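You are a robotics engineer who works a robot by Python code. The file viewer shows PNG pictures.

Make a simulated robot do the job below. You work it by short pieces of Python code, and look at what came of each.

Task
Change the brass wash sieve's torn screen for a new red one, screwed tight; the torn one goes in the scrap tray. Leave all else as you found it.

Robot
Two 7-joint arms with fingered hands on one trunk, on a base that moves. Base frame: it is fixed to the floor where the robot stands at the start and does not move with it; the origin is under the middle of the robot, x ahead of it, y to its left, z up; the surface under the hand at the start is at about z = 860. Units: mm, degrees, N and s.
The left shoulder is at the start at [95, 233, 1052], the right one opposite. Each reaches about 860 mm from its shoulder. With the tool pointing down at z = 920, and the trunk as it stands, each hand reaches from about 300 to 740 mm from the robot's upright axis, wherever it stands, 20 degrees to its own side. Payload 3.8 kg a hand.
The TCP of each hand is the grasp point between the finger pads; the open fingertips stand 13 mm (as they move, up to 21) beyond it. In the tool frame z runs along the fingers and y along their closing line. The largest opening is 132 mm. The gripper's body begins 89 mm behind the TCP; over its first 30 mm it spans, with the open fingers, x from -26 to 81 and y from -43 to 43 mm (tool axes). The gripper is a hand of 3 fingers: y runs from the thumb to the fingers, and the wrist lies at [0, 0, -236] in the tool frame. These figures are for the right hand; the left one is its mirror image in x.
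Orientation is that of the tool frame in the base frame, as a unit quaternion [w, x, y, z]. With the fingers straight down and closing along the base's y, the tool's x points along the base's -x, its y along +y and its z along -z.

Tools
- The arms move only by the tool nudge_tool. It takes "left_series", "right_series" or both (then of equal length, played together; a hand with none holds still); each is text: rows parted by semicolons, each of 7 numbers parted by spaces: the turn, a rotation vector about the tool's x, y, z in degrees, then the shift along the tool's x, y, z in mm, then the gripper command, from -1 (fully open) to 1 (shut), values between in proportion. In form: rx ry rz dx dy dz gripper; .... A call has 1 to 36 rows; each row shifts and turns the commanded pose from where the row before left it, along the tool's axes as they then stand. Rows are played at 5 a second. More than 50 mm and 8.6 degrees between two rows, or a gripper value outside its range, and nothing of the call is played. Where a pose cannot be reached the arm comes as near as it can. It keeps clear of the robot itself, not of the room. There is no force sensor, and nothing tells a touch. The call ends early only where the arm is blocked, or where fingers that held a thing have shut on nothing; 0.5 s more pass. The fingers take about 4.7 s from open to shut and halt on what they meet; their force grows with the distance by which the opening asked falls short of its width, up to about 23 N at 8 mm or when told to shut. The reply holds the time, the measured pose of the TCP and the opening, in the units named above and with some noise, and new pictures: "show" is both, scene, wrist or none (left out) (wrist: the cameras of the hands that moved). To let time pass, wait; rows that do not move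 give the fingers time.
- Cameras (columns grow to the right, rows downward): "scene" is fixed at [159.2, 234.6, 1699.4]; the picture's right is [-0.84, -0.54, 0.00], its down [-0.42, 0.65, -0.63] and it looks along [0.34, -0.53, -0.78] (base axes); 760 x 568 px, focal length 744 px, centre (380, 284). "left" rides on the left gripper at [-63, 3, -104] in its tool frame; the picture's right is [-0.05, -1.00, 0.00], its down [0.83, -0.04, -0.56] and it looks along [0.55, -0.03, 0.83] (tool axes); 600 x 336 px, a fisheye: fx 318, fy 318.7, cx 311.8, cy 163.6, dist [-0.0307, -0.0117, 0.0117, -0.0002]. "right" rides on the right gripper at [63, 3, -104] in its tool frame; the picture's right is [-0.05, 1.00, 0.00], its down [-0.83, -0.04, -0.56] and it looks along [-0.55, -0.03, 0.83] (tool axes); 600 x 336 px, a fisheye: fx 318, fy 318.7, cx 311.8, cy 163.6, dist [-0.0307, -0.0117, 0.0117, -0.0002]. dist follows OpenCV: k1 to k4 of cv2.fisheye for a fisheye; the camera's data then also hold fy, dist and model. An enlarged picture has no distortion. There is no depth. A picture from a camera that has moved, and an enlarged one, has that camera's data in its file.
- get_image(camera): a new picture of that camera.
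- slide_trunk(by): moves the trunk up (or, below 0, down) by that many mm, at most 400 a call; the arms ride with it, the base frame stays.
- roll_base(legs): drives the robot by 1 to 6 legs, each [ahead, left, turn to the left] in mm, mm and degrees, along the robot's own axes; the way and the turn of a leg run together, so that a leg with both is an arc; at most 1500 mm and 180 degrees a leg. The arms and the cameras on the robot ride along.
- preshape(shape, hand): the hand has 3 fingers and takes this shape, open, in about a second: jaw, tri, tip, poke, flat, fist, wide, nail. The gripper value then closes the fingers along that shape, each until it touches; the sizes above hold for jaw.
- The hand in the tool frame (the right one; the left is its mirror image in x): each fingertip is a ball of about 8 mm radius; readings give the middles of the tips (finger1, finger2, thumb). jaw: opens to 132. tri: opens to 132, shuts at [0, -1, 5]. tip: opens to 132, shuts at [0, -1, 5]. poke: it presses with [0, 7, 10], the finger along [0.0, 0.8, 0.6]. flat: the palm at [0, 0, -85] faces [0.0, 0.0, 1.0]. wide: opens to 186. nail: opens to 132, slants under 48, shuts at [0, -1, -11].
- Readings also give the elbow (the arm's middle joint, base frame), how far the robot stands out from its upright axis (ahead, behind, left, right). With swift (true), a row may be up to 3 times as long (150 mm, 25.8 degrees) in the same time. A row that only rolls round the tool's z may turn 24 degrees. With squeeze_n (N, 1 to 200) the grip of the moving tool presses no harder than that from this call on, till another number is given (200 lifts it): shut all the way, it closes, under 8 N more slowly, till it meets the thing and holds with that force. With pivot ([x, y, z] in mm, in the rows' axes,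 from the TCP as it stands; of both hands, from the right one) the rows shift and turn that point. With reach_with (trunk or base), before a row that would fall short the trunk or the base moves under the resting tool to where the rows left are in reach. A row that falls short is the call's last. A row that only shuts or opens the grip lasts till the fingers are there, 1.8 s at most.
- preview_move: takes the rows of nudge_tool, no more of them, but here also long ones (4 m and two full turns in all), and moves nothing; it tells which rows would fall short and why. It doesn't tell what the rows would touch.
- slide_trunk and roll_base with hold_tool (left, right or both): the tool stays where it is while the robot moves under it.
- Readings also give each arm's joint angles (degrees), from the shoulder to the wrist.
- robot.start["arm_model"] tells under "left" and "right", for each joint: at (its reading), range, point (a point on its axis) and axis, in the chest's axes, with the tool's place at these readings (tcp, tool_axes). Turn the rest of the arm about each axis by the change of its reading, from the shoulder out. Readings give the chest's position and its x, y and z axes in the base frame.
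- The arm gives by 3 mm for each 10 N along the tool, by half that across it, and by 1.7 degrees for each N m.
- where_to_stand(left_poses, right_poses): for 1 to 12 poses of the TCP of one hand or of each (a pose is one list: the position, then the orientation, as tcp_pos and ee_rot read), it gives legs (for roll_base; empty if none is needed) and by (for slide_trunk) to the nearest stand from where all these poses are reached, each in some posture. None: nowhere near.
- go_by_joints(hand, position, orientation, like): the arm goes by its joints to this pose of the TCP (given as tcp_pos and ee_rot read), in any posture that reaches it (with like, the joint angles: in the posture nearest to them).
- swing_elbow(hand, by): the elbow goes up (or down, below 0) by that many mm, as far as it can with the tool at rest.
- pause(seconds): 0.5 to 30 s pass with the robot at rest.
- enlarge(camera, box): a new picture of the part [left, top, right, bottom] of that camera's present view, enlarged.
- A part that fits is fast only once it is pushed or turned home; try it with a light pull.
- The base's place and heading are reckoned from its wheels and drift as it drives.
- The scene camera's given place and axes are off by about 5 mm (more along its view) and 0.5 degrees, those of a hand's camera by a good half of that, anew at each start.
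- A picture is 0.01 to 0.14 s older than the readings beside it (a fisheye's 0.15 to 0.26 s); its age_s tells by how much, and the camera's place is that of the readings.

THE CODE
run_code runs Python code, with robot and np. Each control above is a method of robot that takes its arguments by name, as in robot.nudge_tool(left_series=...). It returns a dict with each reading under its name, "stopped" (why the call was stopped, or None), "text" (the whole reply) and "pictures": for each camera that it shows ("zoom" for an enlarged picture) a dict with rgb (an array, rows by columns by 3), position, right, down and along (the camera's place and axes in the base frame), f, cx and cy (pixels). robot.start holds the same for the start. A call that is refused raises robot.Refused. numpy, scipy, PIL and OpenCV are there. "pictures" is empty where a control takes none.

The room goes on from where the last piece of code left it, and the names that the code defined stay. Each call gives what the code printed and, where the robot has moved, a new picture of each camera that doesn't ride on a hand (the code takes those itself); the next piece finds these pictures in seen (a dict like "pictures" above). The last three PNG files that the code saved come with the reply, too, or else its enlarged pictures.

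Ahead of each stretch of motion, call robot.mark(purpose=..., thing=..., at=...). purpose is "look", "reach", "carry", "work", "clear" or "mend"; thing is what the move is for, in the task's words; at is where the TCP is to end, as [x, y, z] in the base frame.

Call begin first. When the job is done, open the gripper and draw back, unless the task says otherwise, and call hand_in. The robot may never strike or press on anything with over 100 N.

Request:
begin()

```text
The code runs in /workdir/runs/start0.
time: 0.0
left_tcp_pos: [437.3, 43.1, 1007.3]
left_ee_rot: [0.0, -0.001, 1.0, -0.001]
left_gripper_width: 132.1
left_shape: jaw
left_fingertips: [[-12.2, 74.2, 4.2], [11.7, 74.2, 4.8], [0.1, -75.0, 4.9]]
left_joint angles: [133.9, 51.8, -66.1, 102.2, -67.0, 103.0, -5.3]
left_elbow: [382.7, 328.3, 1165.8]
right_tcp_pos: [304.2, -215.0, 1098.2]
right_ee_rot: [0.0, 0.0, 1.0, 0.0]
right_gripper_width: 131.8
right_shape: jaw
right_fingertips: [[11.8, 75.2, 5.1], [-11.6, 73.4, 4.8], [0.1, -74.4, 3.9]]
right_joint angles: [41.3, 144.7, 27.8, 115.8, -26.6, 92.8, 138.2]
right_elbow: [94.3, -425.7, 1291.4]
trunk travel left (down, up): [-341.0, 140.0]
robot x, y, heading: [2.4, -2.3, 0.2]
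stands out: [525.0, 280.0, 388.0, 503.0]
chest position: [48.4, -0.3, 1041.2]
chest axes: [[0.868, 0.0, -0.4966], [0.0, 1.0, 0.0], [0.4966, 0.0, 0.868]]
at 0 s; pictures: scene
```

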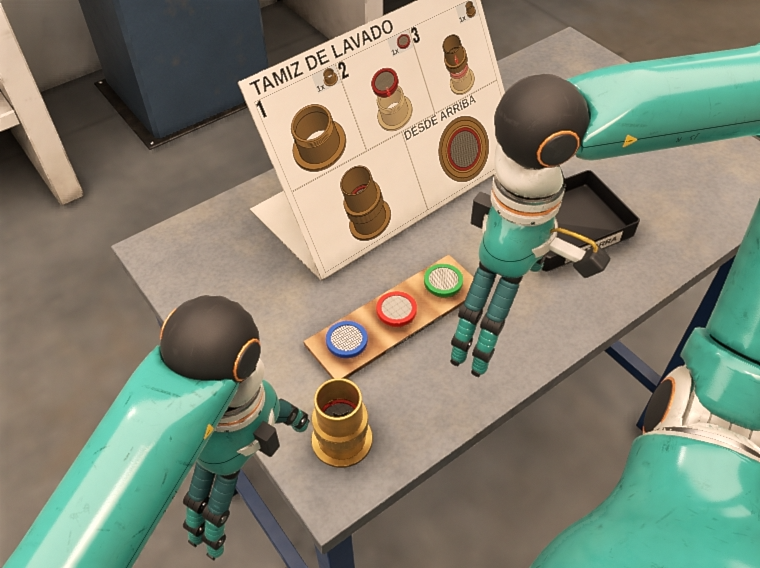

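```python
from PIL import Image
import json
def show(p,name):
    Image.fromarray(p['rgb']).save(name)
s=robot.start
print(s.keys())
print({k:v for k,v in s['pictures']['scene'].items() if k!='rgb'})
print(s['arm_model'])
Z={}
for n,b in [('card',[230,0,510,280]),('sieve',[290,365,400,475]),('screens',[295,240,485,385])]:
    r=robot.enlarge(camera='scene',box=b)
    Z[n]=r['pictures']['zoom']
    show(Z[n],n+'.png')
    print(Z[n]['rgb'].shape,{k:v for k,v in Z[n].items() if k!='rgb'})
```

```text
dict_keys(['stopped', 'text', 'time', 'left_tcp_pos', 'left_ee_rot', 'left_gripper_width', 'left_shape', 'left_fingertips', 'left_joint angles', 'left_elbow', 'right_tcp_pos', 'right_ee_rot', 'right_gripper_width', 'right_shape', 'right_fingertips', 'right_joint angles', 'right_elbow', 'trunk travel left (down, up)', 'robot x, y, heading', 'stands out', 'chest position', 'chest axes', 'pictures', 'arm_model'])
{'position': array([ 159.2,  234.6, 1699.4]), 'right': array([-0.8399, -0.5428,  0.    ]), 'down': array([-0.421 ,  0.6516, -0.631 ]), 'along': array([ 0.3425, -0.53  , -0.7758]), 'f': 743.5, 'cx': 380.0, 'cy': 284.0, 'age_s': 0.114}
{'left': {'at': [133.87, 51.84, -66.13, 102.16, -67.02, 102.98, -5.27], 'range': [[-66.0, 170.0], [-23.0, 147.0], [-147.0, 147.0], [2.0, 144.0], [-164.0, 164.0], [-115.0, 115.0], [-172.0, 172.0]], 'point': [[20.0, 173.9, 0.0], [34.7, 232.7, 33.0], [92.1, 268.9, 101.9], [228.7, 326.5, 274.6], [243.3, 239.3, 320.7], [236.7, 43.1, 369.6], [264.0, 43.0, 321.9]], 'axis': [[0.0, -0.9553, -0.2955], [-0.693, -0.213, 0.6887], [-0.5931, -0.3747, -0.7127], [0.7996, -0.1704, -0.5758], [0.0327, 0.9698, -0.2416], [0.8642, 0.094, 0.4943], [-0.4966, 0.0013, 0.868]], 'slides': [False, False, False, False, False, False, False], 'tcp': [354.1, 42.8, 164.5], 'tool_axes':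 [[-0.868, -0.0021, -0.4966], [-0.0012, 1.0, -0.0022], [0.4966, -0.0013, -0.868]]}, 'right': {'at': [41.27, 144.72, 27.84, 115.8, -26.63, 92.78, 138.22], 'range': [[-66.0, 170.0], [-23.0, 147.0], [-147.0, 147.0], [2.0, 144.0], [-164.0, 164.0], [-115.0, 115.0], [-172.0, 172.0]], 'point': [[20.0, -173.9, 0.0], [33.5, -241.4, 4.8], [-5.4, -301.6, 69.8], [-83.7, -426.5, 243.3], [-36.2, -365.3, 306.2], [75.8, -214.6, 381.7], [103.1, -214.6, 333.9]], 'axis': [[0.0, -0.9553, 0.2955], [-0.7516, -0.1949, -0.6301], [-0.4018, -0.6223, 0.6718], [-0.8135, 0.5794, 0.0501], [0.5534, 0.7448, 0.3729], [-0.647, 0.6663, -0.3706], [0.497, 0.0, -0.8678]], 'slides': [False, False, False, False, False, False, False], 'tcp': [193.2, -214.6, 176.6], 'tool_axes': [[-0.8678, 0.0001, -0.497], [0.0001, 1.0, 0.0001], [0.497, 0.0, -0.8678]]}}
(568, 760, 3) {'position': array([ 159.2,  234.6, 1699.4]), 'right': array([-0.8399, -0.5428,  0.    ]), 'down': array([-0.421 ,  0.6516, -0.631 ]), 'along': array([ 0.3425, -0.53  , -0.7758]), 'f': 1508.3, 'cx': 400.3, 'cy': 576.1, 'age_s': 0.114}
(568, 760, 3) {'position': array([ 159.2,  234.6, 1699.4]), 'right': array([-0.8399, -0.5428,  0.    ]), 'down': array([-0.421 ,  0.6516, -0.631 ]), 'along': array([ 0.3425, -0.53  , -0.7758]), 'f': 3839.3, 'cx': 560.7, 'cy': -418.3, 'age_s': 0.114}
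(568, 760, 3) {'position': array([ 159.2,  234.6, 1699.4]), 'right': array([-0.8399, -0.5428,  0.    ]), 'down': array([-0.421 ,  0.6516, -0.631 ]), 'along': array([ 0.3425, -0.53  , -0.7758]), 'f': 2912.6, 'cx': 340.8, 'cy': 172.4, 'age_s': 0.114}
at 0 s; pictures: card.png, sieve.png, screens.png
```

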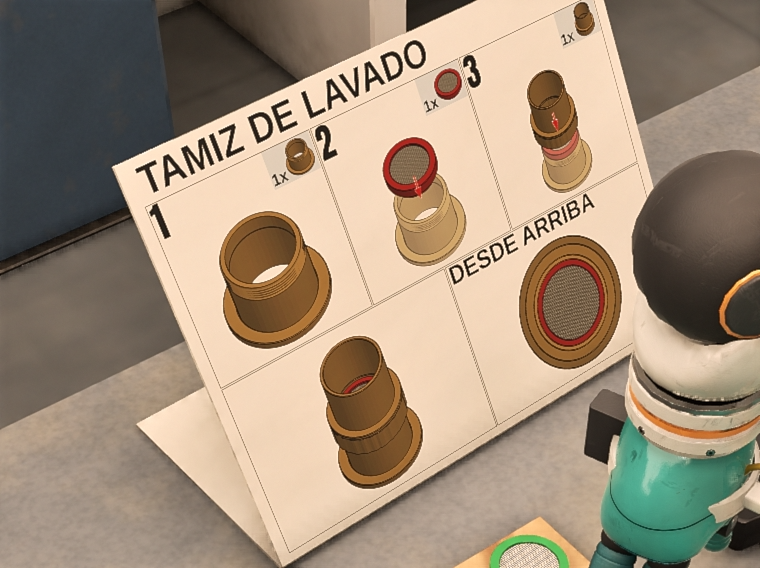

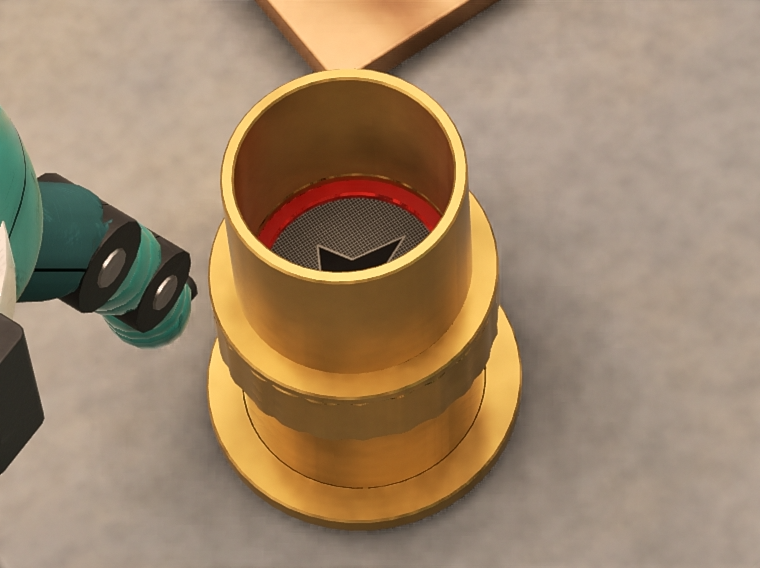

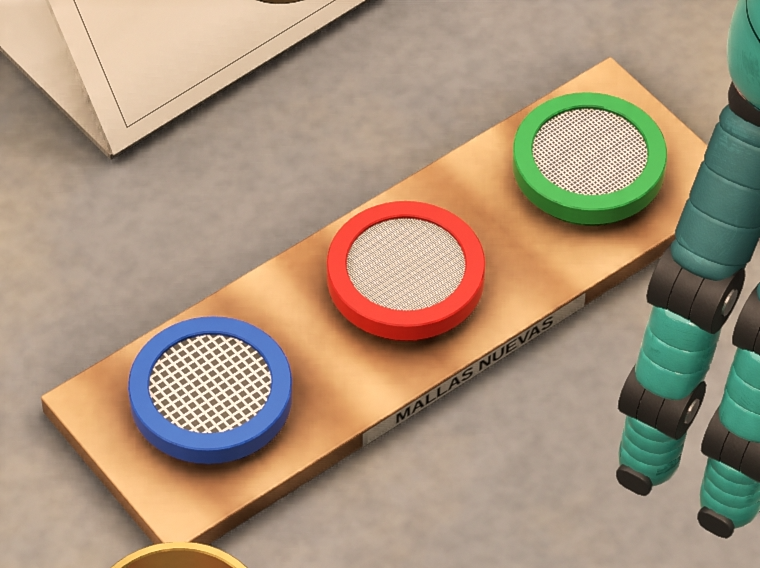

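```python
for n,b in [('c1',[280,90,360,180]),('c2',[360,55,430,135]),('c3',[425,25,495,100])]:
    r=robot.enlarge(camera='scene',box=b)
    Z[n]=r['pictures']['zoom']
    show(Z[n],n+'.png')
```

```text
at 0 s; pictures: c1.png, c2.png, c3.png
```

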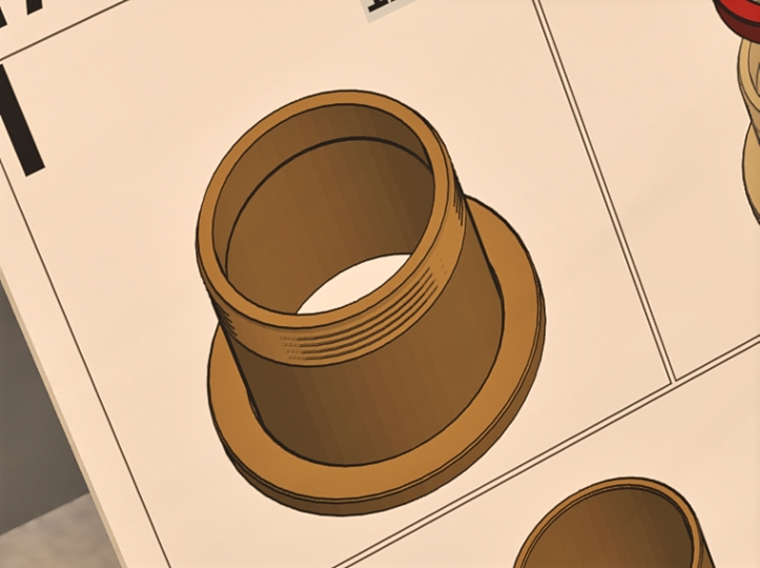

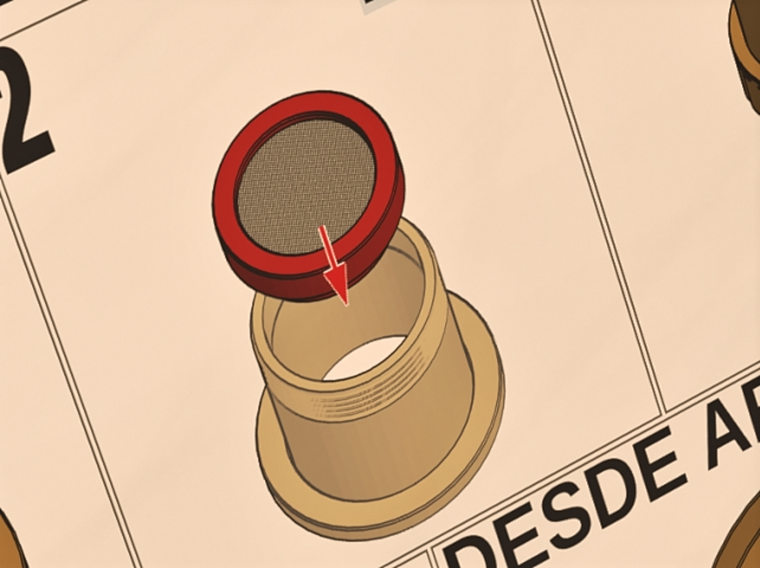

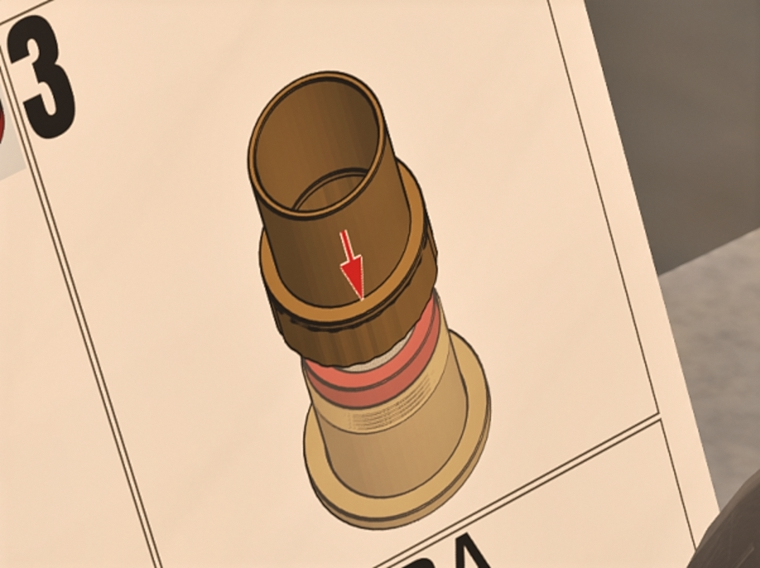

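```python
for c in ['left','right']:
    r=robot.get_image(camera=c)
    Z[c+'0']=r['pictures'][c]
    show(Z[c+'0'],c+'.png')
    print({k:v for k,v in Z[c+'0'].items() if k!='rgb'})
r=robot.enlarge(camera='scene',box=[520,155,660,285]);Z['tray']=r['pictures']['zoom'];show(Z['tray'],'tray.png')
```

```text
{'position': array([ 500.9,   44.9, 1111.7]), 'right': array([ 5.390e-02, -9.985e-01,  9.000e-04]), 'down': array([-0.8311, -0.0443,  0.5543]), 'along': array([-0.5534, -0.0306, -0.8323]), 'f': 318.0, 'cx': 311.8, 'cy': 163.6, 'fy': 318.7, 'dist': array([-0.0307, -0.0117,  0.0117, -0.0002]), 'model': 'fisheye', 'age_s': 0.244}
{'position': array([ 240.9, -210.9, 1201.7]), 'right': array([ 5.150e-02,  9.986e-01, -7.000e-04]), 'down': array([ 0.8299, -0.0424,  0.5564]), 'along': array([ 0.5555, -0.0292, -0.831 ]), 'f': 318.0, 'cx': 311.8, 'cy': 163.6, 'fy': 318.7, 'dist': array([-0.0307, -0.0117,  0.0117, -0.0002]), 'model': 'fisheye', 'age_s': 0.167}
at 0 s; pictures: left.png, right.png, tray.png
```

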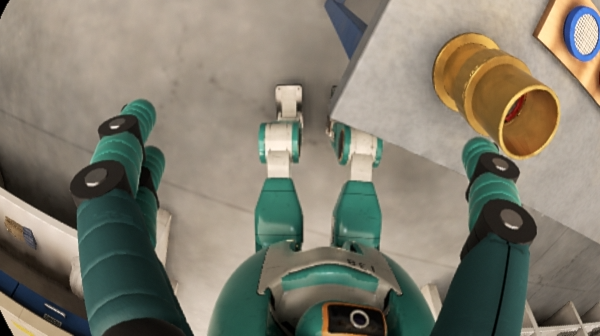

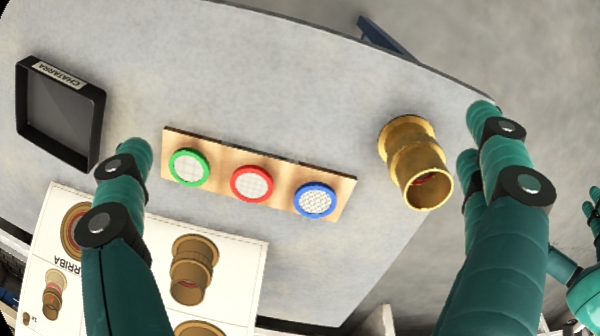

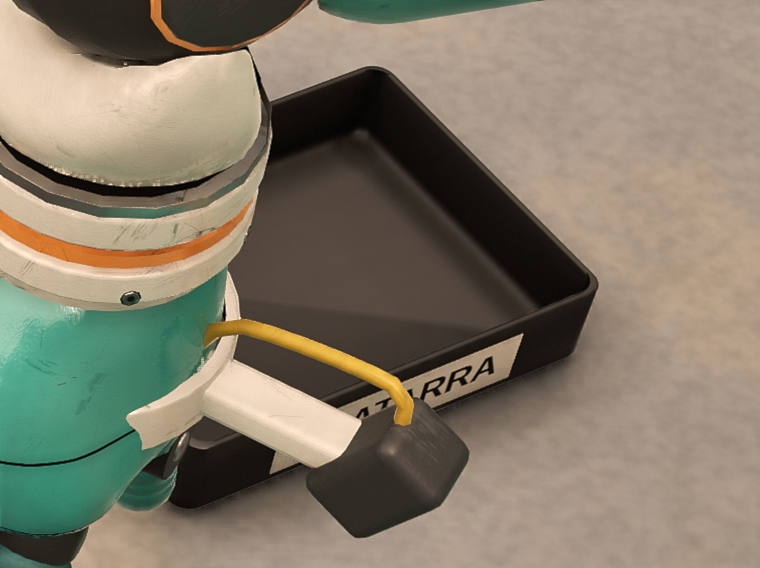

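```python
import cv2
from scipy.spatial.transform import Rotation as Rot
from scipy.optimize import least_squares
def proj(p,P):
    P=np.atleast_2d(P)-p['position']
    x=P@p['right'];y=P@p['down'];z=P@p['along']
    if p.get('model')=='fisheye':
        r=np.hypot(x,y);th=np.arctan2(r,z);k=p['dist']
        td=th*(1+k[0]*th**2+k[1]*th**4+k[2]*th**6+k[3]*th**8)
        return np.c_[p['cx']+p['f']*td*x/r,p['cy']+p['fy']*td*y/r]
    return np.c_[p['cx']+p['f']*x/z,p['cy']+p.get('fy',p['f'])*y/z]
def ray(p,u,v):
    x=(u-p['cx'])/p['f'];y=(v-p['cy'])/p.get('fy',p['f'])
    if p.get('model')=='fisheye':
        td=np.hypot(x,y);th=td;k=p['dist']
        for _ in range(20): th=td/(1+k[0]*th**2+k[1]*th**4+k[2]*th**6+k[3]*th**8)
        d=np.array([np.sin(th)*x/td,np.sin(th)*y/td,np.cos(th)])
    else: d=np.array([x,y,1.])
    d=d[0]*p['right']+d[1]*p['down']+d[2]*p['along']
    return d/np.linalg.norm(d)
def onz(p,u,v,z):
    d=ray(p,u,v);return p['position']+d*(z-p['position'][2])/d[2]
def tri(*obs):
    A=np.zeros((3,3));b=np.zeros(3)
    for p,u,v in obs:
        d=ray(p,u,v);M=np.eye(3)-np.outer(d,d);A+=M;b+=M@p['position']
    X=np.linalg.solve(A,b)
    return X,[round(float(np.linalg.norm(np.cross(X-p['position'],ray(p,u,v)))),2) for p,u,v in obs]
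def zoom(cam,box,name):
    r=robot.enlarge(camera=cam,box=[int(x) for x in box]);Z[name]=r['pictures']['zoom'];show(Z[name],name+'.png');return Z[name]
np.set_printoptions(precision=2,suppress=True)
zoom('left',[420,20,580,170],'Ls')
zoom('right',[360,105,475,220],'Rs')
zoom('right',[150,115,370,235],'Rb')
S0=s['pictures']['scene']
for n,(u,v) in dict(c1=(322,546),c2=(112,246),c3=(572,28),e=(735,252)).items(): print(n,onz(S0,u,v,860))
print(tri((S0,322,546),(Z['left0'],329,118)))
```

```text
c1 [377.57  17.6  860.  ]
c2 [ 911.92 -180.44  860.  ]
c3 [  565.82 -1109.75   860.  ]
e [ 113.89 -681.69  860.  ]
(array([379.19,  19.74, 855.92]), [3.18, 3.18])
at 0 s; pictures: Ls.png, Rs.png, Rb.png
```

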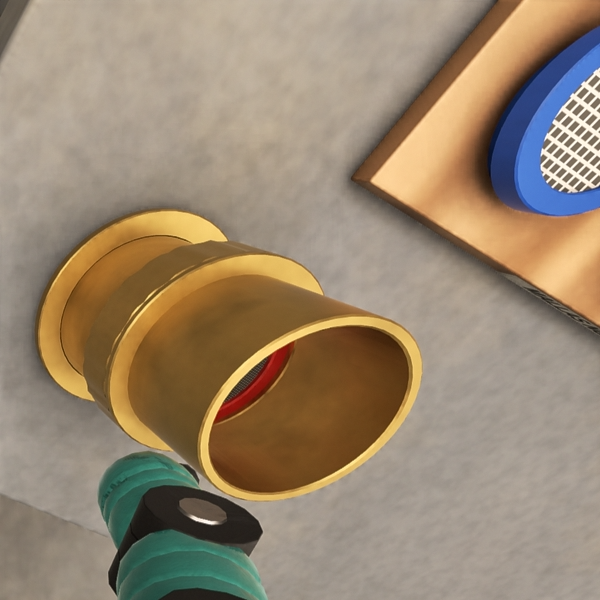

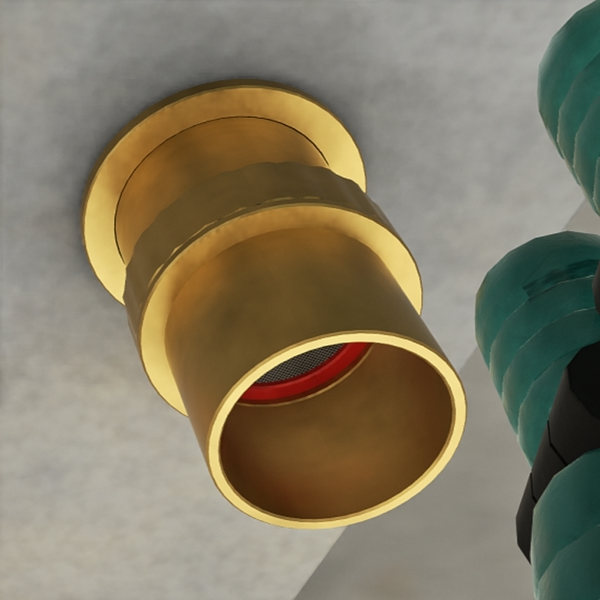

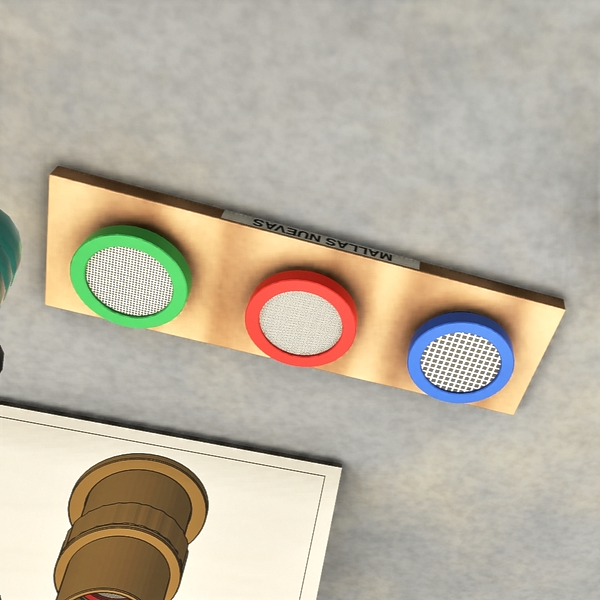

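```python
from scipy.ndimage import map_coordinates, gaussian_filter
def circ(c,r,n=180,a0=0,a1=360):
    a=np.radians(np.linspace(a0,a1,n,endpoint=False));return np.c_[c[0]+r*np.cos(a),c[1]+r*np.sin(a),np.full(n,c[2])]
def fitz(p,pts,z):
    P=np.array([onz(p,u,v,z) for u,v in pts])
    A=np.c_[2*P[:,0],2*P[:,1],np.ones(len(P))];b=(P[:,:2]**2).sum(1)
    x=np.linalg.lstsq(A,b,rcond=None)[0];r=np.sqrt(x[2]+x[0]**2+x[1]**2)
    return np.array([x[0],x[1],z]),r,np.std(np.hypot(P[:,0]-x[0],P[:,1]-x[1]))
def fitmulti(obs,x0):
    def f(x):
        out=[]
        for p,pts in obs:
            P=np.array([onz(p,u,v,x[2]) for u,v in pts]);out+=list(np.hypot(P[:,0]-x[0],P[:,1]-x[1])-x[3])
        return out
    r=least_squares(f,x0,loss='soft_l1',f_scale=.5);return r.x,np.std(r.fun)
def edges(p,c,r,w=6,n=120,a0=0,a1=360):
    im=gaussian_filter(p['rgb'].astype(float),(1,1,0))
    q=proj(p,circ(c,r,n,a0,a1));q2=proj(p,circ(c,r,n,a0+.1,a1+.1));t=q2-q;nn=np.c_[t[:,1],-t[:,0]];nn/=np.linalg.norm(nn,axis=1)[:,None]
    out=[];ss=np.arange(-w,w+.01,.25)
    for a,b in zip(q,nn):
        pp=a+ss[:,None]*b
        if pp.min()<1 or pp[:,0].max()>im.shape[1]-2 or pp[:,1].max()>im.shape[0]-2: continue
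        v=np.array([map_coordinates(im[...,k],[pp[:,1],pp[:,0]],order=1) for k in range(3)])
        g=np.linalg.norm(np.gradient(gaussian_filter(v,(0,2)),axis=1),axis=0);out.append(pp[g.argmax()])
    return np.array(out)
def overlay(p,cs,name,pts=None):
    im=p['rgb'].copy()
    for c,r in cs:
        for u,v in proj(p,circ(c,r,120)): cv2.circle(im,(int(round(u)),int(round(v))),1,(0,255,255),-1)
    if pts is not None:
        for u,v in pts: cv2.circle(im,(int(round(u)),int(round(v))),2,(255,0,255),-1)
    Image.fromarray(im).save(name)
inner={'sieve':[(233,178),(345,78),(455,178),(345,271),(270,108),(420,107),(265,243),(425,243)],
'Ls':[(208,452),(250,375),(350,325),(412,365),(350,455),(255,493)],
'Rs':[(219,455),(260,378),(365,342),(453,410),(400,491),(310,519)]}
x,e=fitmulti([(Z[k],v) for k,v in inner.items()],[430,-60,950,26]);print(x,e)
for k,v in inner.items():
    c,r,e=fitz(Z[k],v,x[2]);inner[k]=edges(Z[k],c,r,4)
    print(k,[fitz(Z[k],inner[k],z) for z in (x[2]-5,x[2],x[2]+5)])
for ks in (['sieve','Ls'],['sieve','Rs'],['Ls','Rs'],list(inner)):
    print(ks,fitmulti([(Z[k],inner[k]) for k in ks],x))
```

```text
[ 437.76 -100.82  960.87   24.6 ] 2.745790184720786
sieve [(array([ 436.22, -105.15,  955.87]), np.float64(24.723781103975803), np.float64(0.1681950018822422)), (array([ 434.36, -102.87,  960.87]), np.float64(24.557520793420704), np.float64(0.16706393891435076)), (array([ 432.5 , -100.58,  965.87]), np.float64(24.391260482876245), np.float64(0.1659328759464815))]
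Ls [(array([ 436.26, -103.83,  955.87]), np.float64(24.9863813011042), np.float64(0.19087647632676794)), (array([438.33, -99.06, 960.87]), np.float64(24.184642793758403), np.float64(0.18475181908345034)), (array([440.41, -94.28, 965.87]), np.float64(23.382904286406585), np.float64(0.17862716184012994))]
Rs [(array([446.14, -98.62, 955.87]), np.float64(25.57391942441273), np.float64(0.26869119726504587)), (array([ 441.96, -100.9 ,  960.87]), np.float64(25.053756926722997), np.float64(0.2632261341293651)), (array([ 437.79, -103.19,  965.87]), np.float64(24.53359442903767), np.float64(0.25776107099368734))]
['sieve', 'Ls'] (array([ 436.26, -105.03,  955.09,   24.92]), np.float64(0.46489017924687637))
['sieve', 'Rs'] (array([ 434.8 , -101.79,  965.92,   24.61]), np.float64(2.1049482619960496))
['Ls', 'Rs'] (array([440.07, -99.94, 961.42,  24.5 ]), np.float64(1.4757150987053729))
['sieve', 'Ls', 'Rs'] (array([ 438.5 , -100.11,  960.95,   24.59]), np.float64(2.556019201380184))
at 0 s; pictures: none, as the robot has not moved
```

```python
def fitaxis(p,pts,ax,x0):
    def f(x):
        P=np.array([onz(p,u,v,x[0]) for u,v in pts]);return np.hypot(P[:,0]-ax[0],P[:,1]-ax[1])-x[1]
    r=least_squares(f,x0);return r.x,round(np.std(r.fun),2)
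p=Z['sieve'];ax=fitz(p,inner['sieve'],960)[0];print(ax)
for n,pts in dict(top=[(221,178),(345,69),(469,178),(345,284)],collar_top=[(210,272),(354,396),(498,268),(260,367),(450,363)],
   tube_foot=[(235,295),(354,373),(470,295)],collar_bot=[(222,358),(354,438),(490,358)],base_foot=[(244,395),(365,488),(485,380)],
   flange_top=[(209,385),(365,521),(521,378)]).items():
    print(n,fitaxis(p,pts,ax,[900,30]))
print('flange bot',[ (z,np.linalg.norm(onz(p,365,531,z)[:2]-ax[:2])) for z in (850,855,860)])
p=Z['Rs'];ax=fitz(p,inner['Rs'],960)[0];print(ax)
for n,pts in dict(top=[(207,455),(365,331),(467,410),(310,529)],collar_top=[(140,340),(200,235),(300,204),(422,295),(160,392)],
   collar_bot=[(124,290),(190,185),(280,161),(360,190)],base_foot=[(115,228),(170,138),(250,116),(325,160)],
   flange_top=[(83,225),(150,115),(250,86),(365,170),(110,292)]).items():
    print(n,fitaxis(p,pts,ax,[900,30]))
print('flange bot',[ (z,np.linalg.norm(onz(p,230,79,z)[:2]-ax[:2])) for z in (850,855,860)])
p=Z['Ls'];ax=fitz(p,inner['Ls'],960)[0];print(ax)
for n,pts in dict(top=[(198,452),(350,315),(423,365),(255,501)],collar_top=[(111,380),(150,302),(255,253),(320,285),(140,441)],
   collar_bot=[(83,360),(130,278),(210,241)],base_foot=[(61,330),(100,258),(160,235)],
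   flange_top=[(38,330),(80,248),(165,210),(222,232),(65,390)]).items():
    print(n,fitaxis(p,pts,ax,[900,30]))
redin={'screens':[(346,263),(405,215),(466,263),(406,311)],'Rb':[(259,322),(300,290),(343,324),(302,355)]}
x,e=fitmulti([(Z[k],v) for k,v in redin.items()],[460,-280,880,20]);print(x,e)
redout={'screens':[(327,263),(405,200),(485,263),(406,326)],'Rb':[(245,322),(300,279),(357,324),(302,367)]}
x,e=fitmulti([(Z[k],v) for k,v in redout.items()],[460,-280,880,20]);print(x,e)
print(tri((Z['screens'],42,400),(Z['Rb'],515,414)),tri((Z['screens'],611,58),(Z['Rb'],46,304)), tri((Z['Ls'],354,177),(Z['Rb'],565,309)))
zoom('scene',[365,285,429,333],'red');zoom('left',[530,0,600,75],'Lblue');zoom('right',[222,155,282,215],'Rred')
```

```text
[ 434.68 -103.26  960.  ]
top (array([959.31,  27.28]), np.float64(0.3))
collar_top (array([918.13,  32.88]), np.float64(0.64))
tube_foot (array([919.43,  27.83]), np.float64(0.5))
collar_bot (array([898.93,  33.5 ]), np.float64(0.58))
base_foot (array([864.36,  28.97]), np.float64(0.69))
flange_top (array([864.14,  37.32]), np.float64(0.87))
flange bot [(850, np.float64(32.95692384960077)), (855, np.float64(35.324176020207446)), (860, np.float64(37.69210108029237))]
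[ 442.69 -100.51  960.  ]
top (array([960.21,  27.81]), np.float64(0.13))
collar_top (array([916.85,  33.72]), np.float64(0.43))
collar_bot (array([894.58,  33.05]), np.float64(0.16))
base_foot (array([864.08,  29.82]), np.float64(0.35))
flange_top (array([863.28,  38.34]), np.float64(0.43))
flange bot [(850, np.float64(34.288703563740185)), (855, np.float64(36.63251304603209)), (860, np.float64(39.04593217157012))]
[437.97 -99.89 960.  ]
top (array([960.46,  27.18]), np.float64(0.05))
collar_top (array([918.49,  32.88]), np.float64(0.33))
collar_bot (array([899.07,  33.29]), np.float64(0.27))
base_foot (array([865.14,  29.01]), np.float64(0.16))
flange_top (array([864.84,  37.68]), np.float64(0.12))
[ 476.44 -297.86  892.54   21.07] 1.8540171813583888
[ 476.22 -297.48  894.38   27.78] 2.1655012463370475
(array([ 556.31, -189.87,  877.28]), [3.12, 3.12]) (array([ 466.38, -427.71,  880.72]), [1.43, 1.43]) (array([ 491.7 , -161.85,  865.99]), [3.44, 3.44])
at 0 s; pictures: red.png, Lblue.png, Rred.png
```

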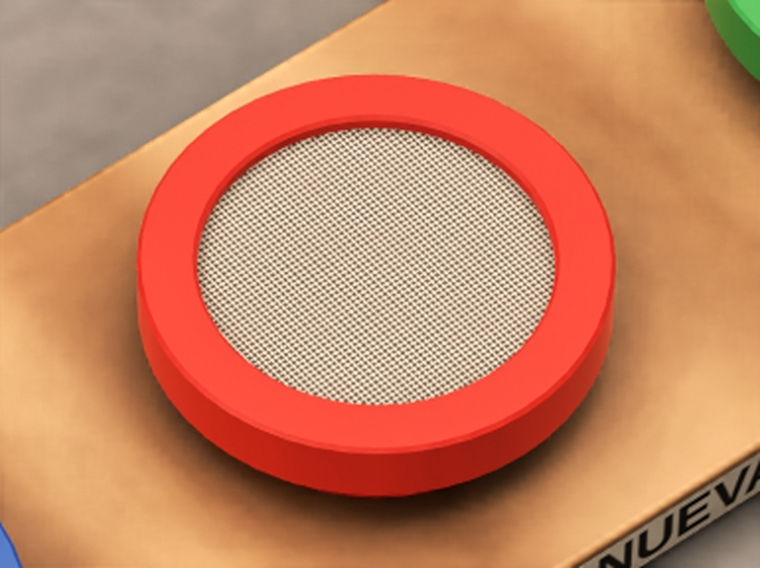

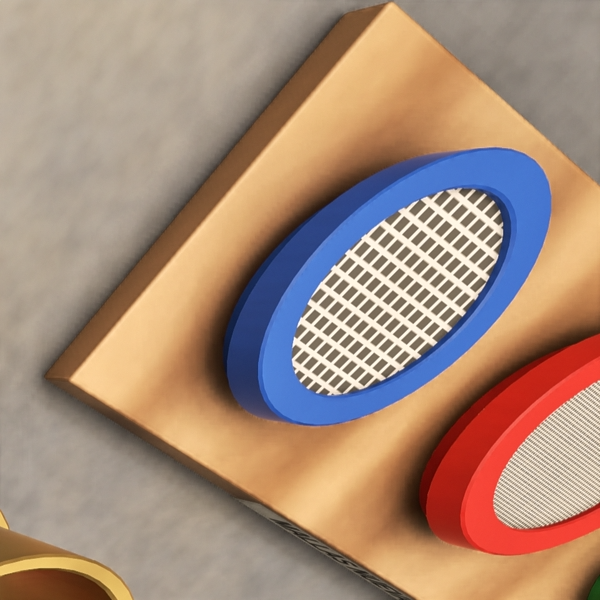

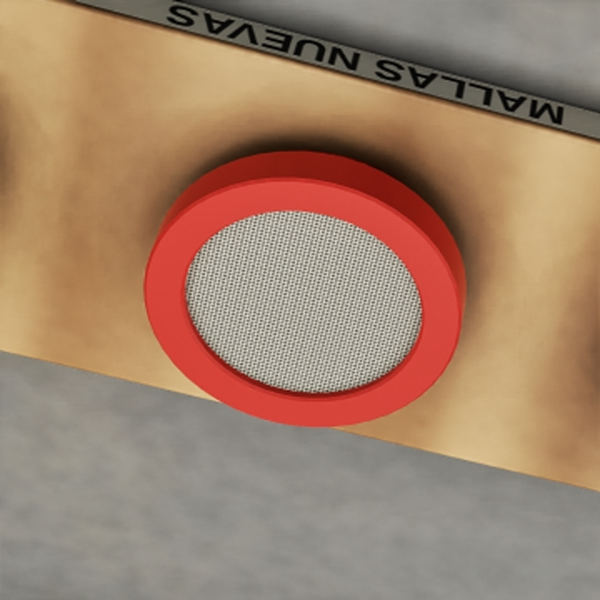

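```python
zoom('scene',[420,260,550,385],'rf');zoom('left',[430,120,570,260],'lth');zoom('left',[50,85,190,225],'lfi')
print(s['text'])
```

```text
time: 0.0
left_tcp_pos: [437.3, 43.1, 1007.3]
left_ee_rot: [0.0, -0.001, 1.0, -0.001]
left_gripper_width: 132.1
left_shape: jaw
left_fingertips: [[-12.2, 74.2, 4.2], [11.7, 74.2, 4.8], [0.1, -75.0, 4.9]]
left_joint angles: [133.9, 51.8, -66.1, 102.2, -67.0, 103.0, -5.3]
left_elbow: [382.7, 328.3, 1165.8]
right_tcp_pos: [304.2, -215.0, 1098.2]
right_ee_rot: [0.0, 0.0, 1.0, 0.0]
right_gripper_width: 131.8
right_shape: jaw
right_fingertips: [[11.8, 75.2, 5.1], [-11.6, 73.4, 4.8], [0.1, -74.4, 3.9]]
right_joint angles: [41.3, 144.7, 27.8, 115.8, -26.6, 92.8, 138.2]
right_elbow: [94.3, -425.7, 1291.4]
trunk travel left (down, up): [-341.0, 140.0]
robot x, y, heading: [2.4, -2.3, 0.2]
stands out: [525.0, 280.0, 388.0, 503.0]
chest position: [48.4, -0.3, 1041.2]
chest axes: [[0.868, 0.0, -0.4966], [0.0, 1.0, 0.0], [0.4966, 0.0, 0.868]]
at 0 s; pictures: rf.png, lth.png, lfi.png
```

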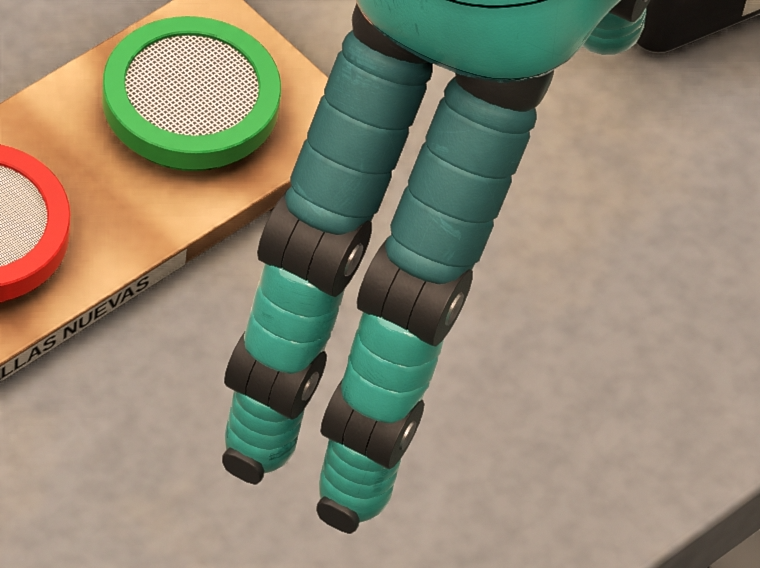

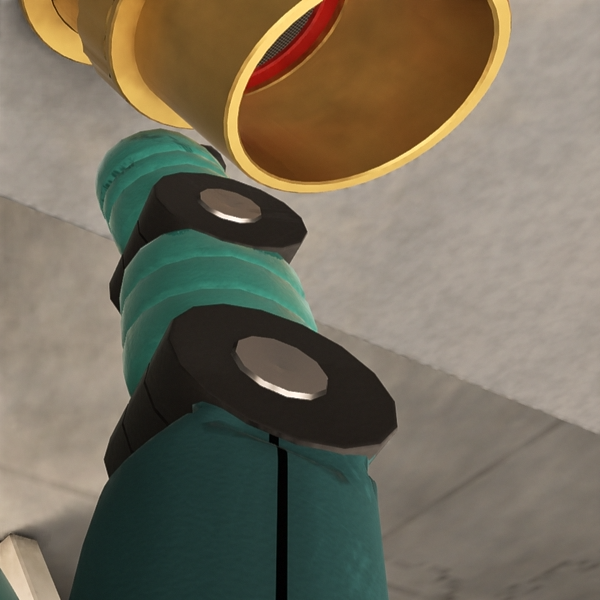

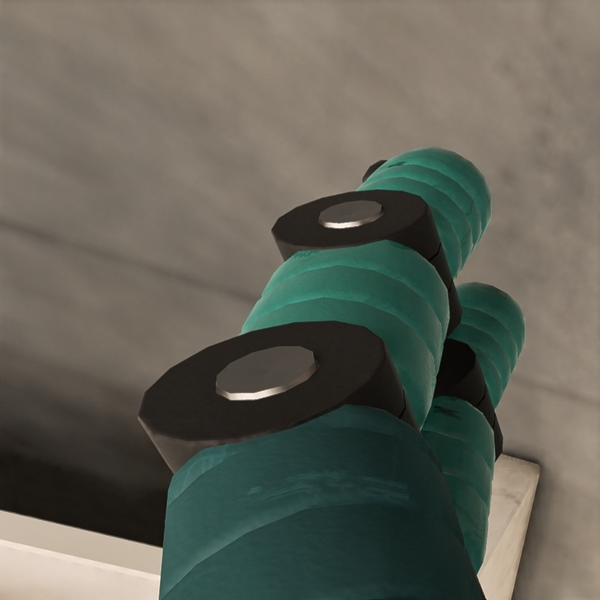

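```python
def q2R(q): return Rot.from_quat([q[1],q[2],q[3],q[0]])
def R2q(R): q=R.as_quat();return [q[3],q[0],q[1],q[2]]
RD=Rot.from_matrix(np.diag([-1.,1,-1]))
def down(yaw): return Rot.from_euler('z',yaw,degrees=True)*RD
def G(w): return float(np.clip(1-2*w/132.,-1,1))
cmd={h:dict(p=np.array(s[h+'_tcp_pos'],float),R=q2R(s[h+'_ee_rot']),g=-1.) for h in('left','right')}
def rows_for(h,poses):
    p,R=cmd[h]['p'],cmd[h]['R'];out=[]
    for P,Q,g in poses:
        rv=(R.inv()*Q).as_rotvec(degrees=True);d=R.inv().apply(P-p)
        rv[np.abs(rv)<5e-4]=0;d[np.abs(d)<5e-4]=0
        out.append(' '.join('%.3f'%v for v in [*rv,*d,g]));p,R=P,Q
    return '; '.join(out)
def ease(n,ramp=.3):
    t=(np.arange(n)+.5)/n;v=np.minimum(1,np.minimum(t,1-t)/ramp);return np.cumsum(v)/v.sum()
def line(h,P,Q=None,g=None,n=None,v=35,w=7.5,start=None):
    p,R,g0=start if start else (cmd[h]['p'],cmd[h]['R'],cmd[h]['g'])
    Q=R if Q is None else Q;g=g0 if g is None else g;P=np.array(P,float)
    rv=(R.inv()*Q).as_rotvec()
    if n is None: n=max(2,int(np.ceil(max(np.linalg.norm(P-p)/v,np.degrees(np.linalg.norm(rv))/w)/.7)))
    return [(p+(P-p)*t,R*Rot.from_rotvec(rv*t),g) for t in ease(n)]
last=s
def rep(r,hs=('left','right')):
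    print('t',r['time'],'stopped',r['stopped'])
    for h in hs:
        print(h,'tcp',r[h+'_tcp_pos'],'err',np.array(r[h+'_tcp_pos'])-cmd[h]['p'],'roterr',(q2R(r[h+'_ee_rot'])*cmd[h]['R'].inv()).as_rotvec(degrees=True),'w',r[h+'_gripper_width'])
        print('   tips',np.array(r[h+'_fingertips']).tolist(),'q',r[h+'_joint angles'])
def play(left=None,right=None,preview=False,quiet=False,**kw):
    global last
    a={}
    if left: a['left_series']=rows_for('left',left)
    if right: a['right_series']=rows_for('right',right)
    if preview:
        r=robot.preview_move(**a);print(r['text']);return r
    r=robot.nudge_tool(**a,**kw);last=r
    for h,x in(('left',left),('right',right)):
        if x: cmd[h]=dict(p=np.array(x[-1][0]),R=x[-1][1],g=x[-1][2])
    if not quiet or r['stopped']: rep(r)
    if r['stopped']: print(r['text'])
    return r
def leftR(head,th):
    a,t=np.radians([head,th]);hz=np.array([np.cos(a),np.sin(a),0]);up=np.array([0,0,1.])
    z=hz*np.cos(t)-up*np.sin(t);x=hz*np.sin(t)+up*np.cos(t)
    return Rot.from_matrix(np.c_[x,np.cross(z,x),z])
AX=np.array([439.,-101.])
RL=leftR(-85,38)
preL=np.array([*AX,880])-RL.apply([0,0,85]);print(preL)
L=line('left',preL,RL,G(96));print(len(L))
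Rr=line('right',[*AX,1005],down(0),G(84),n=len(L))
for P,Q,g in L[::2]:
    T=P+Q.apply([[0,-75,8],[12,74,8],[-81,0,-89]]);print(np.hypot(*(T[:,:2]-AX).T),T[:,2])
r=play(L,Rr,preview=True);print({k:v for k,v in r.items() if k not in('text','pictures')})
```

```text
[433.16 -34.27 932.33]
21
[ 68.65 217.99 165.45] [ 999.35  998.5  1095.59]
[ 65.4  213.77 170.75] [ 998.44  993.36 1089.74]
[ 61.17 204.62 180.51] [ 996.16  983.69 1077.09]
[ 60.53 189.6  192.37] [ 991.5   971.05 1056.41]
[ 65.72 172.05 201.06] [ 984.56  959.83 1032.3 ]
[ 73.95 153.52 205.25] [ 975.4   951.02 1006.92]
[ 82.61 134.64 204.84] [963.96 944.56 981.23]
[ 90.02 116.04 200.09] [950.3  940.19 956.18]
[ 94.31 101.89 193.6 ] [938.02 937.99 937.36]
[ 96.04  93.8  188.74] [930.12 937.1  926.72]
[ 96.47  91.19 186.98] [927.41 936.86 923.3 ]
right hand would fall short: row 14, 15, 16, 17, 18, 19 (row 14: joint 2 at its end (1 is at the shoulder); short by 5.0 mm and 0.0 degrees; another posture of the arm reaches the last pose; with reach_with the robot looks for a place from which the rows are in reach)
left fingertips at the last pose, as now bent (base frame): [[359.0, -37.0, 920.0], [360.0, -52.0, 939.0], [508.0, -31.0, 930.0]]
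right fingertips at the last pose, as now bent (base frame): [[427.0, -27.0, 1000.0], [451.0, -27.0, 1000.0], [439.0, -176.0, 1001.0]]
{'stopped': None, 'right hand would fall short': 'row 14, 15, 16, 17, 18, 19 (row 14: joint 2 at its end (1 is at the shoulder); short by 5.0 mm and 0.0 degrees; another posture of the arm reaches the last pose; with reach_with the robot looks for a place from which the rows are in reach)', 'left fingertips at the last pose, as now bent (base frame)': [[359.0, -37.0, 920.0], [360.0, -52.0, 939.0], [508.0, -31.0, 930.0]], 'right fingertips at the last pose, as now bent (base frame)': [[427.0, -27.0, 1000.0], [451.0, -27.0, 1000.0], [439.0, -176.0, 1001.0]]}
at 0 s; pictures: scene
```

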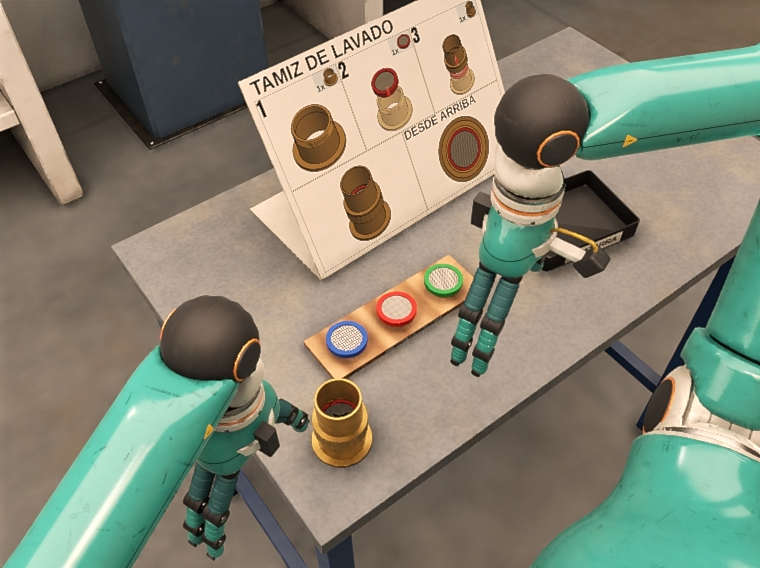

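```python
AM=s['arm_model']
def fk(h,q,chest=None):
    m=AM[h];cp,ca=chest if chest else (np.array(last['chest position']),np.array(last['chest axes']))
    R=np.eye(3);t=np.zeros(3);pts=[]
    for i in range(7):
        p=np.array(m['point'][i]);a=np.array(m['axis'][i]);a=a/np.linalg.norm(a)
        pts.append(R@p+t)
        Ri=Rot.from_rotvec(a*np.radians(q[i]-m['at'][i])).as_matrix()
        t=t+R@(p-Ri@p);R=R@Ri
    P=R@np.array(m['tcp'])+t;T=R@np.array(m['tool_axes']).T
    return cp+ca.T@P,Rot.from_matrix(ca.T@T),cp+np.array(pts)@ca
def ik(h,P,Q,q0,chest=None,wt=.02):
    rg=np.array(AM[h]['range'])
    def f(q):
        p,R,_=fk(h,q,chest);return np.r_[p-P,4*(R*Q.inv()).as_rotvec(degrees=True),wt*(q-q0)]
    r=least_squares(f,np.clip(q0,rg[:,0]+.1,rg[:,1]-.1),bounds=(rg[:,0],rg[:,1]),max_nfev=60)
    return r.x,np.linalg.norm(r.fun[:6]),np.min(np.minimum(r.x-rg[:,0],rg[:,1]-r.x)[:6])
print(fk('right',s['right_joint angles'])[0])
R0=Z['right0']
print('tray',tri((Z['tray'],375,68),(R0,17,130)),tri((Z['tray'],597,283),(R0,17,58)))
for u,v in[(17,130),(19,57),(106,92),(90,172)]: print(onz(R0,u,v,890))
print(onz(Z['tray'],375,68,890),onz(Z['tray'],597,283,890),onz(Z['tray'],572,355,860),onz(Z['tray'],180,508,860))
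for dz in (0,100):
  ch=(np.array(s['chest position'])+[0,0,dz],np.array(s['chest axes']))
  for q0 in ([41,144,28,115,-26,92,138],[70,120,45,100,0,92,138],[100,90,60,100,30,92,138],[130,55,66,100,60,100,138]):
    q,e,m=ik('right',np.array([*AX,955]),down(0),np.array(q0,float),ch);print(dz,q,round(e,1),round(m),fk('right',q,ch)[2][3])
q,e,m=ik('left',np.array([*AX,880])-RL.apply([0,0,20]),RL,np.array(s['left_joint angles']));print(q,e,m,fk('left',q)[2][3])
```

```text
[ 303.67 -214.99 1098.56]
tray (array([ 359.81, -694.32,  892.86]), [2.29, 2.29]) (array([ 251.27, -629.08,  893.72]), [3.86, 3.86])
[ 358.79 -699.79  890.  ]
[ 247.97 -624.8   890.  ]
[ 331.98 -466.6   890.  ]
[ 447.41 -551.76  890.  ]
[ 362.65 -696.7   890.  ] [ 255.2  -636.01  890.  ] [ 253.59 -629.85  860.  ] [ 339.37 -490.73  860.  ]
0 [-36.41 147.    89.93 108.81 -63.57  83.8  160.01] 26.3 0 [ 296.27 -406.09 1184.63]
0 [-36.4  147.    89.92 108.81 -63.57  83.8  160.  ] 26.3 0 [ 296.26 -406.09 1184.65]
0 [124.08  61.26 -64.21 112.38 -71.62 100.55 172.  ] 0.1 14 [ 370.88 -385.24 1127.67]
0 [124.09  61.26 -64.22 112.38 -71.61 100.54 172.  ] 0.1 14 [ 370.87 -385.24 1127.71]
100 [-50.38 147.    89.94 115.13 -76.4   74.67 163.69] 31.0 0 [ 311.74 -416.4  1237.39]
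100 [-50.37 147.    89.93 115.13 -76.4   74.67 163.69] 31.0 0 [ 311.74 -416.4  1237.4 ]
100 [124.81  62.47 -83.23 117.98 -78.77  82.85 172.  ] 0.2 26 [ 369.45 -390.27 1222.65]
100 [124.87  62.47 -83.3  117.99 -78.75  82.81 172.  ] 0.2 26 [ 369.41 -390.22 1222.88]
[ 89.23  50.06 -48.04 121.4  -99.3   55.9   90.38] 0.02768808106771607 22.59929353062894 [369.17 381.43 950.71]
at 0 s; pictures: none, as the robot has not moved
```

```python
qg=np.array([124,61,-64,112,-71,100,150.])
for n,P,y in [('hover',[*AX,1030],20),('grip',[*AX,955],20),('scr',[*AX,925],20),('park',[390,-210,915],20),('red',[478,-299,897],20),('tray',[350,-590,890],20),('trayup',[350,-590,950],20)]:
    q,e,m=ik('right',np.array(P,float),down(y),qg);print(n,q,round(e,1),round(m),fk('right',q)[2][3])
qh,e,m=ik('right',np.array([*AX,1030]),down(20),qg)
q0=np.array(s['right_joint angles'])
for t in np.linspace(0,1,11):
    p,R,pts=fk('right',q0+(qh-q0)*t);print(round(t,1),p,R.apply([0,0,1]),pts[3])
print('card top',onz(S0,322,279,860),tri((S0,322,279),(R0,269,241)))
```

```text
hover [131.95  60.24 -61.67 104.65 -65.13 107.75 150.28] 0.0 7 [ 365.4  -372.17 1163.75]
grip [124.3   61.34 -64.5  112.39 -71.53 100.36 151.96] 0.0 15 [ 370.56 -385.34 1128.6 ]
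scr [121.28  61.35 -65.95 114.63 -74.66  97.61 152.5 ] 0.0 17 [ 372.4  -388.77 1114.16]
park [115.4   84.85 -63.13 130.62 -70.68  94.26 144.45] 0.0 13 [ 283.78 -487.79 1119.45]
red [110.5   89.54 -67.7  111.62 -76.82  93.13 119.17] 0.0 22 [ 262.15 -504.8  1110.36]
tray [115.79 128.16 -90.88  99.98 -74.57  87.1   66.56] 0.0 19 [  54.57 -543.73 1133.54]
trayup [119.77 127.28 -83.41  96.11 -74.42  98.79  66.65] 0.0 16 [  59.22 -544.47 1132.98]
0.0 [ 303.67 -214.99 1098.56] [-0.  0. -1.] [  96.52 -426.92 1293.87]
0.1 [ 317.37 -250.39 1108.19] [ 0.06  0.11 -0.99] [  88.92 -468.38 1260.08]
0.2 [ 331.52 -277.51 1106.39] [ 0.09  0.22 -0.97] [  94.66 -501.67 1221.74]
0.3 [ 348.21 -292.57 1096.06] [ 0.09  0.31 -0.95] [ 113.66 -524.88 1183.27]
0.4 [ 367.58 -293.4  1081.13] [ 0.07  0.38 -0.92] [ 144.37 -536.63 1149.02]
0.5 [ 388.04 -279.87 1065.41] [ 0.02  0.41 -0.91] [ 183.89 -536.16 1122.79]
0.6 [ 407.08 -253.78 1051.69] [-0.03  0.41 -0.91] [ 228.28 -523.42 1107.4 ]
0.7 [ 422.32 -218.55 1041.32] [-0.07  0.37 -0.93] [ 273.01 -499.09 1104.36]
0.8 [ 432.38 -178.5  1034.49] [-0.09  0.28 -0.96] [ 313.45 -464.47 1113.79]
0.9 [ 437.42 -138.07 1030.78] [-0.07  0.15 -0.99] [ 345.38 -421.42 1134.42]
1.0 [ 439. -101. 1030.] [ 0.  0. -1.] [ 365.4  -372.17 1163.75]
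card top [ 606.18 -300.7   860.  ] (array([ 601.53, -295.27,  870.4 ]), [1.15, 1.15])
at 0 s; pictures: none, as the robot has not moved
```

```python
robot.mark(purpose='reach',thing="wash sieve's base",at=[438,-91,882])
r=play(L)
V={}
def wrist(h,name):
    p=robot.get_image(camera=h)['pictures'][h];Z[name]=p;show(p,name+'.png');return p
wrist('left','L1')
print({k:v for k,v in Z['L1'].items() if k!='rgb'})
def zoom_at(cam,P,rad,name):
    p=robot.get_image(camera=cam)['pictures'][cam]
    P=np.array(P,float);d=P-p['position'];d/=np.linalg.norm(d);a=np.cross(d,p['down']);a/=np.linalg.norm(a);b=np.cross(d,a)
    q=proj(p,[P+rad*(np.cos(t)*a+np.sin(t)*b) for t in np.linspace(0,6.28,16)])
    H,W=p['rgb'].shape[:2]
    box=[max(0,q[:,0].min()),max(0,q[:,1].min()),min(W,q[:,0].max()),min(H,q[:,1].max())]
    z=zoom(cam,box,name);z['cam']=cam;z['base']=p;return z
zoom_at('left',[*AX,910],70,'L1z')
```

```text
t 4.7 stopped None
left tcp [433.0, -34.8, 931.2] err [-0.16 -0.53 -1.13] roterr [-0.05  0.09  0.  ] w 95.4
   tips [[-11.9, 55.3, 5.3], [11.8, 55.9, 5.4], [-0.1, -56.4, 4.8]] q [111.3, 70.7, -70.5, 126.3, -78.2, 36.8, 83.7]
right tcp [304.2, -215.0, 1098.2] err [0. 0. 0.] roterr [0. 0. 0.] w 131.8
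   tips [[11.8, 75.2, 5.1], [-11.6, 73.4, 4.8], [0.1, -74.4, 3.9]] q [41.3, 144.7, 27.8, 115.8, -26.6, 92.8, 138.2]
{'position': array([421. ,  84.4, 946.8]), 'right': array([ 0.99,  0.12, -0.04]), 'down': array([ 0.05, -0.07,  1.  ]), 'along': array([ 0.12, -0.99, -0.08]), 'f': 318.0, 'cx': 311.8, 'cy': 163.6, 'fy': 318.7, 'dist': array([-0.03, -0.01,  0.01, -0.  ]), 'model': 'fisheye', 'age_s': 0.261}
at 5 s; pictures: scene, L1.png, L1z.png
```

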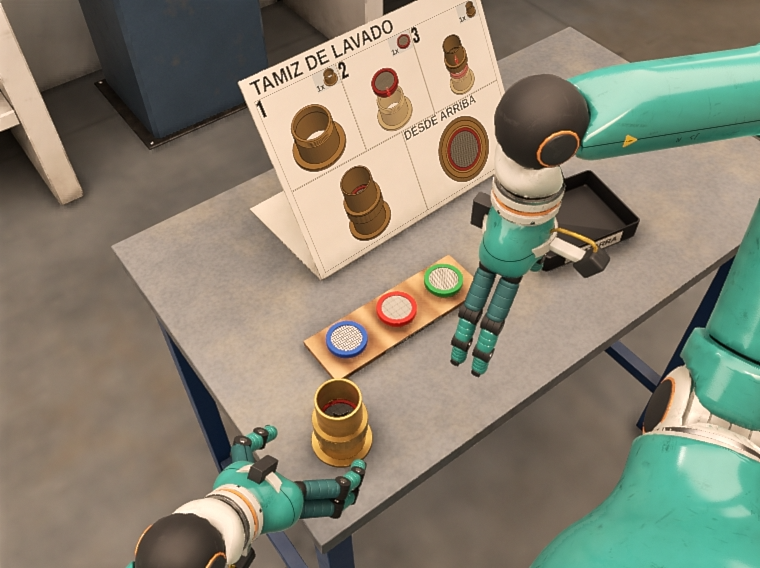

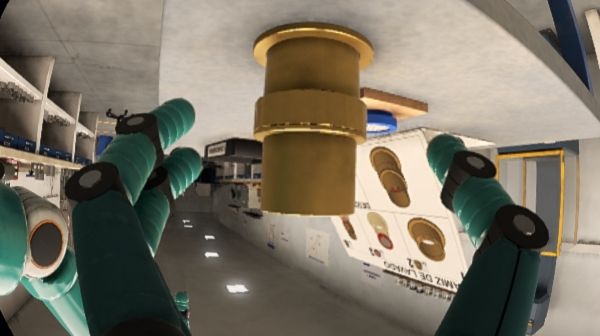

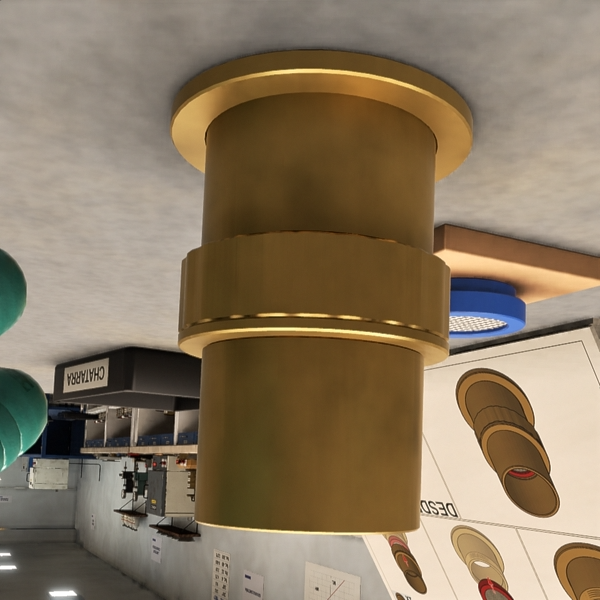

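```python
robot.mark(purpose='reach',thing="wash sieve's screw top",at=[439,-101,950])
qh,e,m=ik('right',np.array([*AX,1015]),down(10),qg);print(qh)
r=robot.go_by_joints(hand='right',position=[*map(float,AX),1015.],orientation=[float(x) for x in R2q(down(10))],like=[float(x) for x in qh]);last=r
cmd['right']=dict(p=np.array([*AX,1015.]),R=down(10),g=-1.)
rep(r);print(r['chest position'],r['robot x, y, heading'])
wrist('right','R1');zoom_at('right',[*AX,915],70,'R1z');zoom_at('left',[*AX,960],110,'L1b')
```

```text
[131.33  60.95 -63.4  106.47 -65.79 105.47 160.32]
t 8.3 stopped None
left tcp [433.0, -34.8, 931.2] err [-0.16 -0.53 -1.13] roterr [ 0.03 -0.05 -0.11] w 95.4
   tips [[-11.9, 55.3, 5.3], [11.8, 55.9, 5.4], [-0.1, -56.4, 4.8]] q [111.4, 70.7, -70.5, 126.3, -78.2, 36.9, 83.7]
right tcp [439.4, -100.3, 1015.5] err [0.4 0.7 0.5] roterr [-0.01  0.11 -0.13] w 131.8
   tips [[11.8, 75.2, 5.1], [-11.6, 73.4, 4.8], [0.1, -74.4, 3.9]] q [131.0, 60.6, -62.7, 106.0, -65.8, 106.2, 160.6]
[48.9, -0.3, 1038.7] [2.4, -2.3, 0.2]
at 8 s; pictures: scene, R1.png, R1z.png, L1b.png
```

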